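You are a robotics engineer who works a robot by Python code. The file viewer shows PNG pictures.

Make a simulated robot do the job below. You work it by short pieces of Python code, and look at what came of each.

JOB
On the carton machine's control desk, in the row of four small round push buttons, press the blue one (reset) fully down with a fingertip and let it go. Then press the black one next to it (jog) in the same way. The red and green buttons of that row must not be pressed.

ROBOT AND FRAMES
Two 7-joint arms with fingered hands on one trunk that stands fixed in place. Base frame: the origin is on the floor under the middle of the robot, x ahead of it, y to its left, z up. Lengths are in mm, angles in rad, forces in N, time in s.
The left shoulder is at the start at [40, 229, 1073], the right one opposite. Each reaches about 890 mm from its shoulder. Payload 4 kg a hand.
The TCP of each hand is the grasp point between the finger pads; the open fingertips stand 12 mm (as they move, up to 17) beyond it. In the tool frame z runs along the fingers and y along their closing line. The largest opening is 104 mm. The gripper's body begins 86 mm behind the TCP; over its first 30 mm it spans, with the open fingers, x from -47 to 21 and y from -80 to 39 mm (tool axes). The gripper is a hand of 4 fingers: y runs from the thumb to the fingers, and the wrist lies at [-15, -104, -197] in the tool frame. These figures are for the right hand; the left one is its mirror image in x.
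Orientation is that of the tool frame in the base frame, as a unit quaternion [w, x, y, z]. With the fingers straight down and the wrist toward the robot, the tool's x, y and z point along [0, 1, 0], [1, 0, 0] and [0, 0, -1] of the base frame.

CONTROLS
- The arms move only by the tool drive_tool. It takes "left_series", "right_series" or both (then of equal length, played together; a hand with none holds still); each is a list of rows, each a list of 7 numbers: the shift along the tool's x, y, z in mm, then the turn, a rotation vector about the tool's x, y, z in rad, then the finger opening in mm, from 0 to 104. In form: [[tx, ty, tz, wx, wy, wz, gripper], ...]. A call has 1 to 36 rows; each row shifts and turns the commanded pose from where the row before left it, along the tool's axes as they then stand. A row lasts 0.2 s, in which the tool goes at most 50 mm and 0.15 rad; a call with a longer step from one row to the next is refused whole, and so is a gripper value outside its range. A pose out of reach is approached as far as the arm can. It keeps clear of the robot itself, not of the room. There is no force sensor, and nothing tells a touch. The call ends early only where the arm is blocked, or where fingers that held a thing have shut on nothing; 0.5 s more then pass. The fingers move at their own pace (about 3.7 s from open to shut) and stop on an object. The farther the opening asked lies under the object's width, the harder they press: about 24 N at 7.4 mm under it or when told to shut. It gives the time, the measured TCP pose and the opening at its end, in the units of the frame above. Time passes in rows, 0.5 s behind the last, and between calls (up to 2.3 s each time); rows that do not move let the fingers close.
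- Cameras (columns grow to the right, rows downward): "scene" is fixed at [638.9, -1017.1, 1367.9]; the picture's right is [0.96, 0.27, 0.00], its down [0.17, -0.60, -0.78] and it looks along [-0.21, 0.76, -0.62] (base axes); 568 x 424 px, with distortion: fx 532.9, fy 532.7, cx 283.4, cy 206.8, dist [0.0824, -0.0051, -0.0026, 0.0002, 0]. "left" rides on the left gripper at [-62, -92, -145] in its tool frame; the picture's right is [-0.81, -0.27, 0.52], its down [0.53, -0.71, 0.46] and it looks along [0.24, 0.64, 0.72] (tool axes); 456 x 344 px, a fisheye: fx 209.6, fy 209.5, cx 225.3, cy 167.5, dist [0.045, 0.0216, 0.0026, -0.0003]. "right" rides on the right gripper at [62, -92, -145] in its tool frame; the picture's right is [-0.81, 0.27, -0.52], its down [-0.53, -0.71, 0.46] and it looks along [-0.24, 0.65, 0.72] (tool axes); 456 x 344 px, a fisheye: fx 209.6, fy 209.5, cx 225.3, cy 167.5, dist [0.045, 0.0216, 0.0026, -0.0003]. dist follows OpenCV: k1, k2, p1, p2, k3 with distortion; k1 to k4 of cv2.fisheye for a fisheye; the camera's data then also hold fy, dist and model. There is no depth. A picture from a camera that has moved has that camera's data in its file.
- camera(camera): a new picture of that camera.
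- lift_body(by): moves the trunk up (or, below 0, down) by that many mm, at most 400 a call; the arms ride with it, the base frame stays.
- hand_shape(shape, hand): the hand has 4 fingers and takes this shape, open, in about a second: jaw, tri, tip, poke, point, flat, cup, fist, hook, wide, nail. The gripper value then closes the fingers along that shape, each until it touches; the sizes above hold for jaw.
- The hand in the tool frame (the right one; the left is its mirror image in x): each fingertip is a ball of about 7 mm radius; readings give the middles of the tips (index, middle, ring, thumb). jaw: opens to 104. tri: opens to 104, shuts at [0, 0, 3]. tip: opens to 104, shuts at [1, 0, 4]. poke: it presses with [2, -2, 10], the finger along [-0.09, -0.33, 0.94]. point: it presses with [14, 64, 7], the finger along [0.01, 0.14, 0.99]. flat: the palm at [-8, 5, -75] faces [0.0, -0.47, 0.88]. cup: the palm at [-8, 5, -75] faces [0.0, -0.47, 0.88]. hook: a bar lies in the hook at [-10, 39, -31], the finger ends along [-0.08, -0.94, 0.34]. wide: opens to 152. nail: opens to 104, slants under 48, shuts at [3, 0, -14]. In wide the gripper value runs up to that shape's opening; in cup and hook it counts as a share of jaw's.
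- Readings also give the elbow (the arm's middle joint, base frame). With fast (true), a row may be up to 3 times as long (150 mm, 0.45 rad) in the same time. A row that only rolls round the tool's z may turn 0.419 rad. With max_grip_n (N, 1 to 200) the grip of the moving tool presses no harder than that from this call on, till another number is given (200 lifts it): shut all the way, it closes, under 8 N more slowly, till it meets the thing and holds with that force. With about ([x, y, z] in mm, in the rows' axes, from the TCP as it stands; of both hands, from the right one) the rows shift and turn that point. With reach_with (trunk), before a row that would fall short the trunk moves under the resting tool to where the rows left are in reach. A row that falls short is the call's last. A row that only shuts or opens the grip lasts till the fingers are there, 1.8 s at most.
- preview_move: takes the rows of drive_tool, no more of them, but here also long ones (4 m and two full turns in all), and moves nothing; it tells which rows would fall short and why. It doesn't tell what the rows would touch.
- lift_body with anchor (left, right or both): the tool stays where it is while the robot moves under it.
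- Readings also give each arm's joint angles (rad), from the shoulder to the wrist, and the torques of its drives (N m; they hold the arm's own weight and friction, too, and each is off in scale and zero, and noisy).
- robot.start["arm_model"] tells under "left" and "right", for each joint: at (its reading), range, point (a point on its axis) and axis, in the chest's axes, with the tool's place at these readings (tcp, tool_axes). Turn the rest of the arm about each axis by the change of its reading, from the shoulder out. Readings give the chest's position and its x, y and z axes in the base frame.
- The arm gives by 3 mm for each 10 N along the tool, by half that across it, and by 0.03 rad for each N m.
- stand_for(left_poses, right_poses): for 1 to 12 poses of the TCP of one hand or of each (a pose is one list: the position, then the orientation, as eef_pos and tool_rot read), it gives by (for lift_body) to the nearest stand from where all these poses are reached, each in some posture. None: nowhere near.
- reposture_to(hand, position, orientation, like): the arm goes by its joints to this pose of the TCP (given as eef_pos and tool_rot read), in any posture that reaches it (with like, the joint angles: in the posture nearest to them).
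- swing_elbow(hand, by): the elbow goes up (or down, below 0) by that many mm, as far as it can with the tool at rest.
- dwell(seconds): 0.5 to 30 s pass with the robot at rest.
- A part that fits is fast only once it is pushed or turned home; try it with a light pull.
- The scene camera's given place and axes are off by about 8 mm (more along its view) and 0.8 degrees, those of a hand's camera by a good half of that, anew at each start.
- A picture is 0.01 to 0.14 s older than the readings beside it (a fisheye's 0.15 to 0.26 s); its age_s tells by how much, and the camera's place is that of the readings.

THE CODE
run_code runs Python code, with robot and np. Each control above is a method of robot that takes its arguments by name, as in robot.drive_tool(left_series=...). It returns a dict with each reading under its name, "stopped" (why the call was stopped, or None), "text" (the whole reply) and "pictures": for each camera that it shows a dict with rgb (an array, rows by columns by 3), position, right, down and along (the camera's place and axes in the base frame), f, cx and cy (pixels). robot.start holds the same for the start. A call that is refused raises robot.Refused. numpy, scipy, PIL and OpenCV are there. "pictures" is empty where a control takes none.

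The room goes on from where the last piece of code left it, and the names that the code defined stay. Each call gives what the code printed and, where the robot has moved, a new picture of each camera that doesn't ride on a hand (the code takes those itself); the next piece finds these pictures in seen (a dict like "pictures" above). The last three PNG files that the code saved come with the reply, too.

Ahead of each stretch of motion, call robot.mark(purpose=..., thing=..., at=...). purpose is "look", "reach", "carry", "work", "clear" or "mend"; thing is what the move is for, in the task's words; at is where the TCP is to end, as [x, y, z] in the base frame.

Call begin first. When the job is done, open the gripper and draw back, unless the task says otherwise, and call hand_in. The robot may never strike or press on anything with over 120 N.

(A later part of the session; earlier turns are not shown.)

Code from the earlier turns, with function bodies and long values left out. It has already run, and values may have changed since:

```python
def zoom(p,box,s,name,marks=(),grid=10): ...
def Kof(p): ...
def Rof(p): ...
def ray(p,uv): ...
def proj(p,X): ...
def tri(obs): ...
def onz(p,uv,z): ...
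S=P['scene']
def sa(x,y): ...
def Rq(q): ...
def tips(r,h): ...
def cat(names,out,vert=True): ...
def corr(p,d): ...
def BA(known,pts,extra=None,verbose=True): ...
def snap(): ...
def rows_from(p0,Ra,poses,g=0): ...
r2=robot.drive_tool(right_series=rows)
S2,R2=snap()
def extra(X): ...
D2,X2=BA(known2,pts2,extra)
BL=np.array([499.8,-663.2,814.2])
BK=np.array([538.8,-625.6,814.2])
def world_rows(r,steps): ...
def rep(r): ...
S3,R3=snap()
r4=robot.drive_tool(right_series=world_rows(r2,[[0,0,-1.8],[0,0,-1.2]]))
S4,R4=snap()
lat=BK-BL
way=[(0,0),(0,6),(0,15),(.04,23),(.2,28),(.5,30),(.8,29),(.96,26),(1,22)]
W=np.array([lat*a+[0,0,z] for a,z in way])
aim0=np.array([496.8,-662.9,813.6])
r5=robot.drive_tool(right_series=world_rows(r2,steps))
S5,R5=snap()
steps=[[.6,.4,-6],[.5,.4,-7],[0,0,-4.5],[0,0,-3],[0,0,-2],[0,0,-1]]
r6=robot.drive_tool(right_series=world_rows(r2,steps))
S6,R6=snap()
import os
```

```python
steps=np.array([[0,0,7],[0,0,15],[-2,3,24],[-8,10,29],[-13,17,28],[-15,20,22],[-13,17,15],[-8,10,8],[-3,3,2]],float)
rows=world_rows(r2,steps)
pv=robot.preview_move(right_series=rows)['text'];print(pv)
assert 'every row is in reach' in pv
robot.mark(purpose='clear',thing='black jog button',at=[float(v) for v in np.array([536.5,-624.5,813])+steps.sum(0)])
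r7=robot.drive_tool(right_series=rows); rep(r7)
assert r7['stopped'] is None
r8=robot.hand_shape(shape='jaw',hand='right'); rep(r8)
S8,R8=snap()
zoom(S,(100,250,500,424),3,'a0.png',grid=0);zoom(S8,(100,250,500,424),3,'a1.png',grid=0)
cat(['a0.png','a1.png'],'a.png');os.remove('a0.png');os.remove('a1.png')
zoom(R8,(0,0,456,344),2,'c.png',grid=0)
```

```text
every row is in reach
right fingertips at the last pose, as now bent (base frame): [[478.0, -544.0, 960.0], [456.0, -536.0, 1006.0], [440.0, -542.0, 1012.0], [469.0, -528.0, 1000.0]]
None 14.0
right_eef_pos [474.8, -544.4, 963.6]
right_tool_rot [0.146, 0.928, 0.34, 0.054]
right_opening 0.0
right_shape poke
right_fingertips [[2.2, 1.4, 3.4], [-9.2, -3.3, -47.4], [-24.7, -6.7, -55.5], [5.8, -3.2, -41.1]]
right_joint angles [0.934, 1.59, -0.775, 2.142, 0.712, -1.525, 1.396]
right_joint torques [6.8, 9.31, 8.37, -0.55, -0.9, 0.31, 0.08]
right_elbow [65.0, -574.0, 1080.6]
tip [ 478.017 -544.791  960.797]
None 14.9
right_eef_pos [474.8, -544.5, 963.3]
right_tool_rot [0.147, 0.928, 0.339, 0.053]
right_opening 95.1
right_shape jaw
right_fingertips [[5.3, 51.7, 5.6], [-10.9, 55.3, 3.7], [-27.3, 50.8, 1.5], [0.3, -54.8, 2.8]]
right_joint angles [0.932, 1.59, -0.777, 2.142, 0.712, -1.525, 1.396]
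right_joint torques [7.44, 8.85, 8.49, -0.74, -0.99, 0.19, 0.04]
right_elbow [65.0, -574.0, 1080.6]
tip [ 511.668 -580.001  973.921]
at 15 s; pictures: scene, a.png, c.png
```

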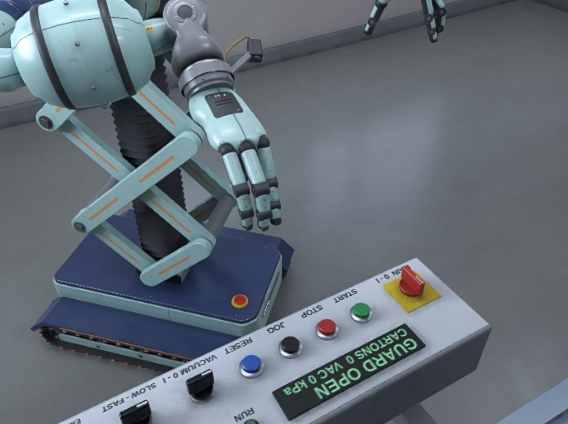

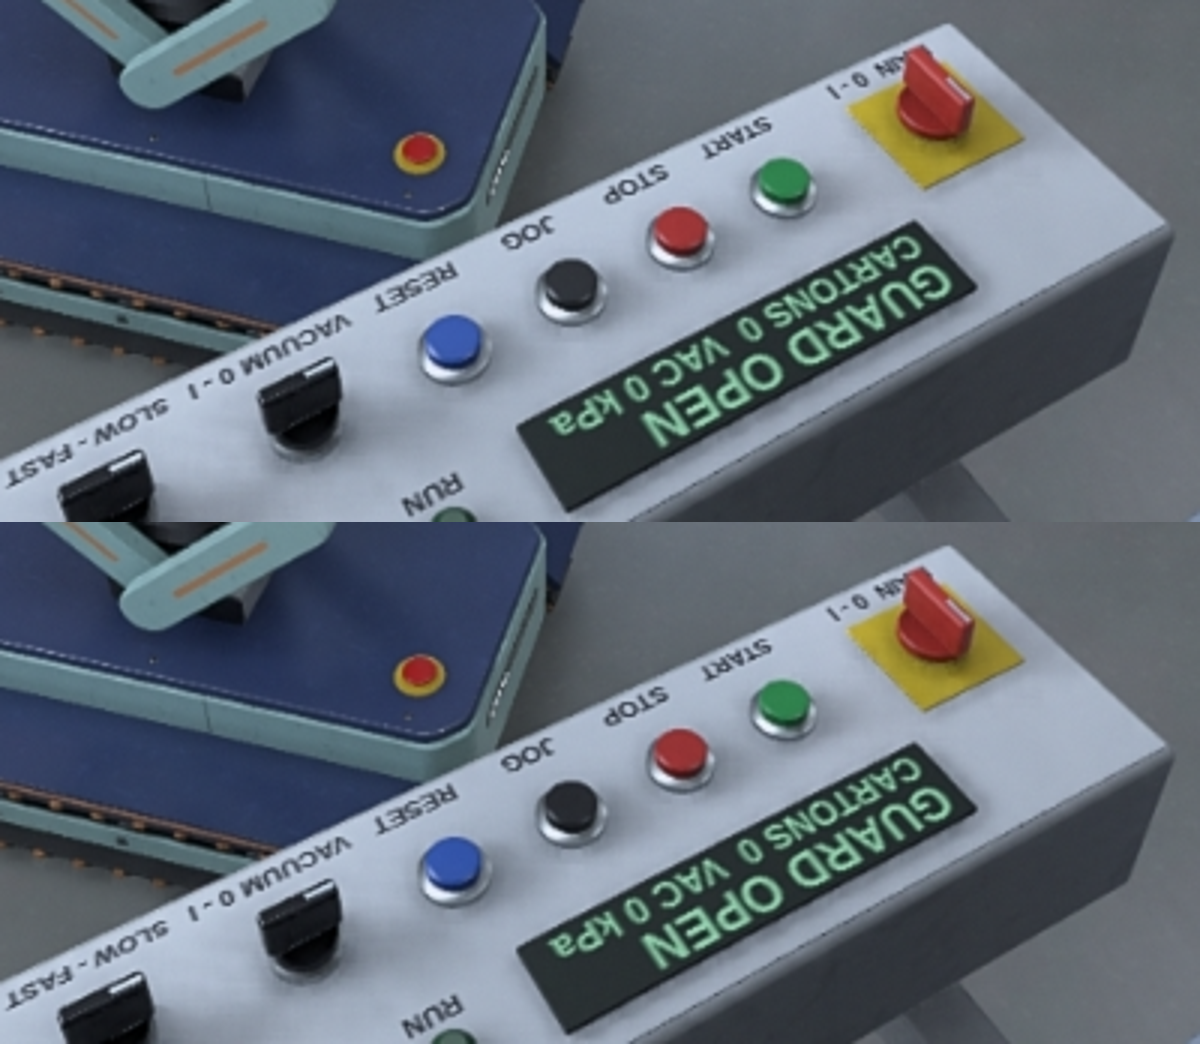

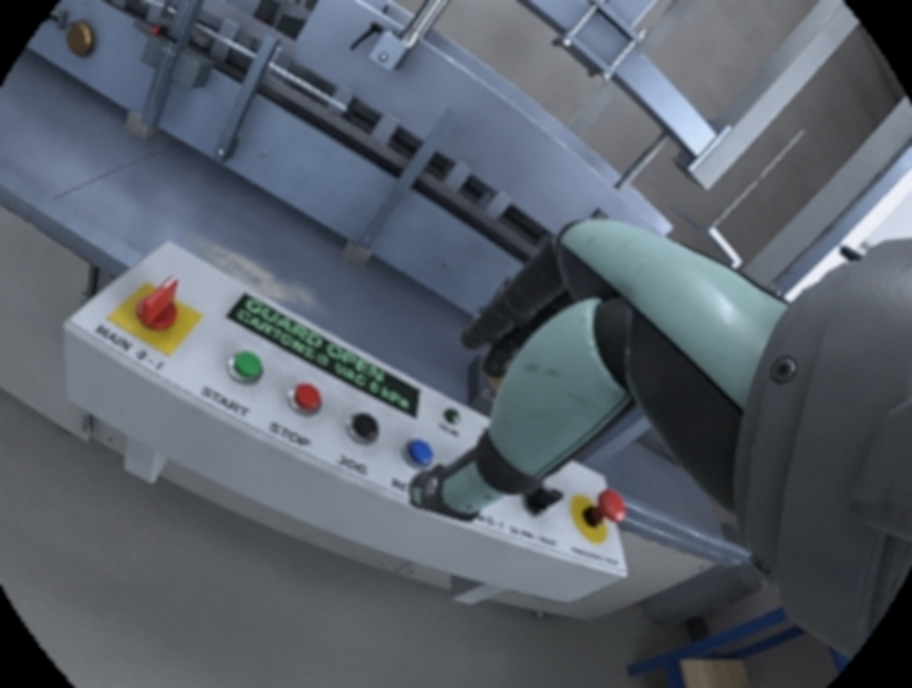

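Request:
hand_in()

```text
Handed in.
```

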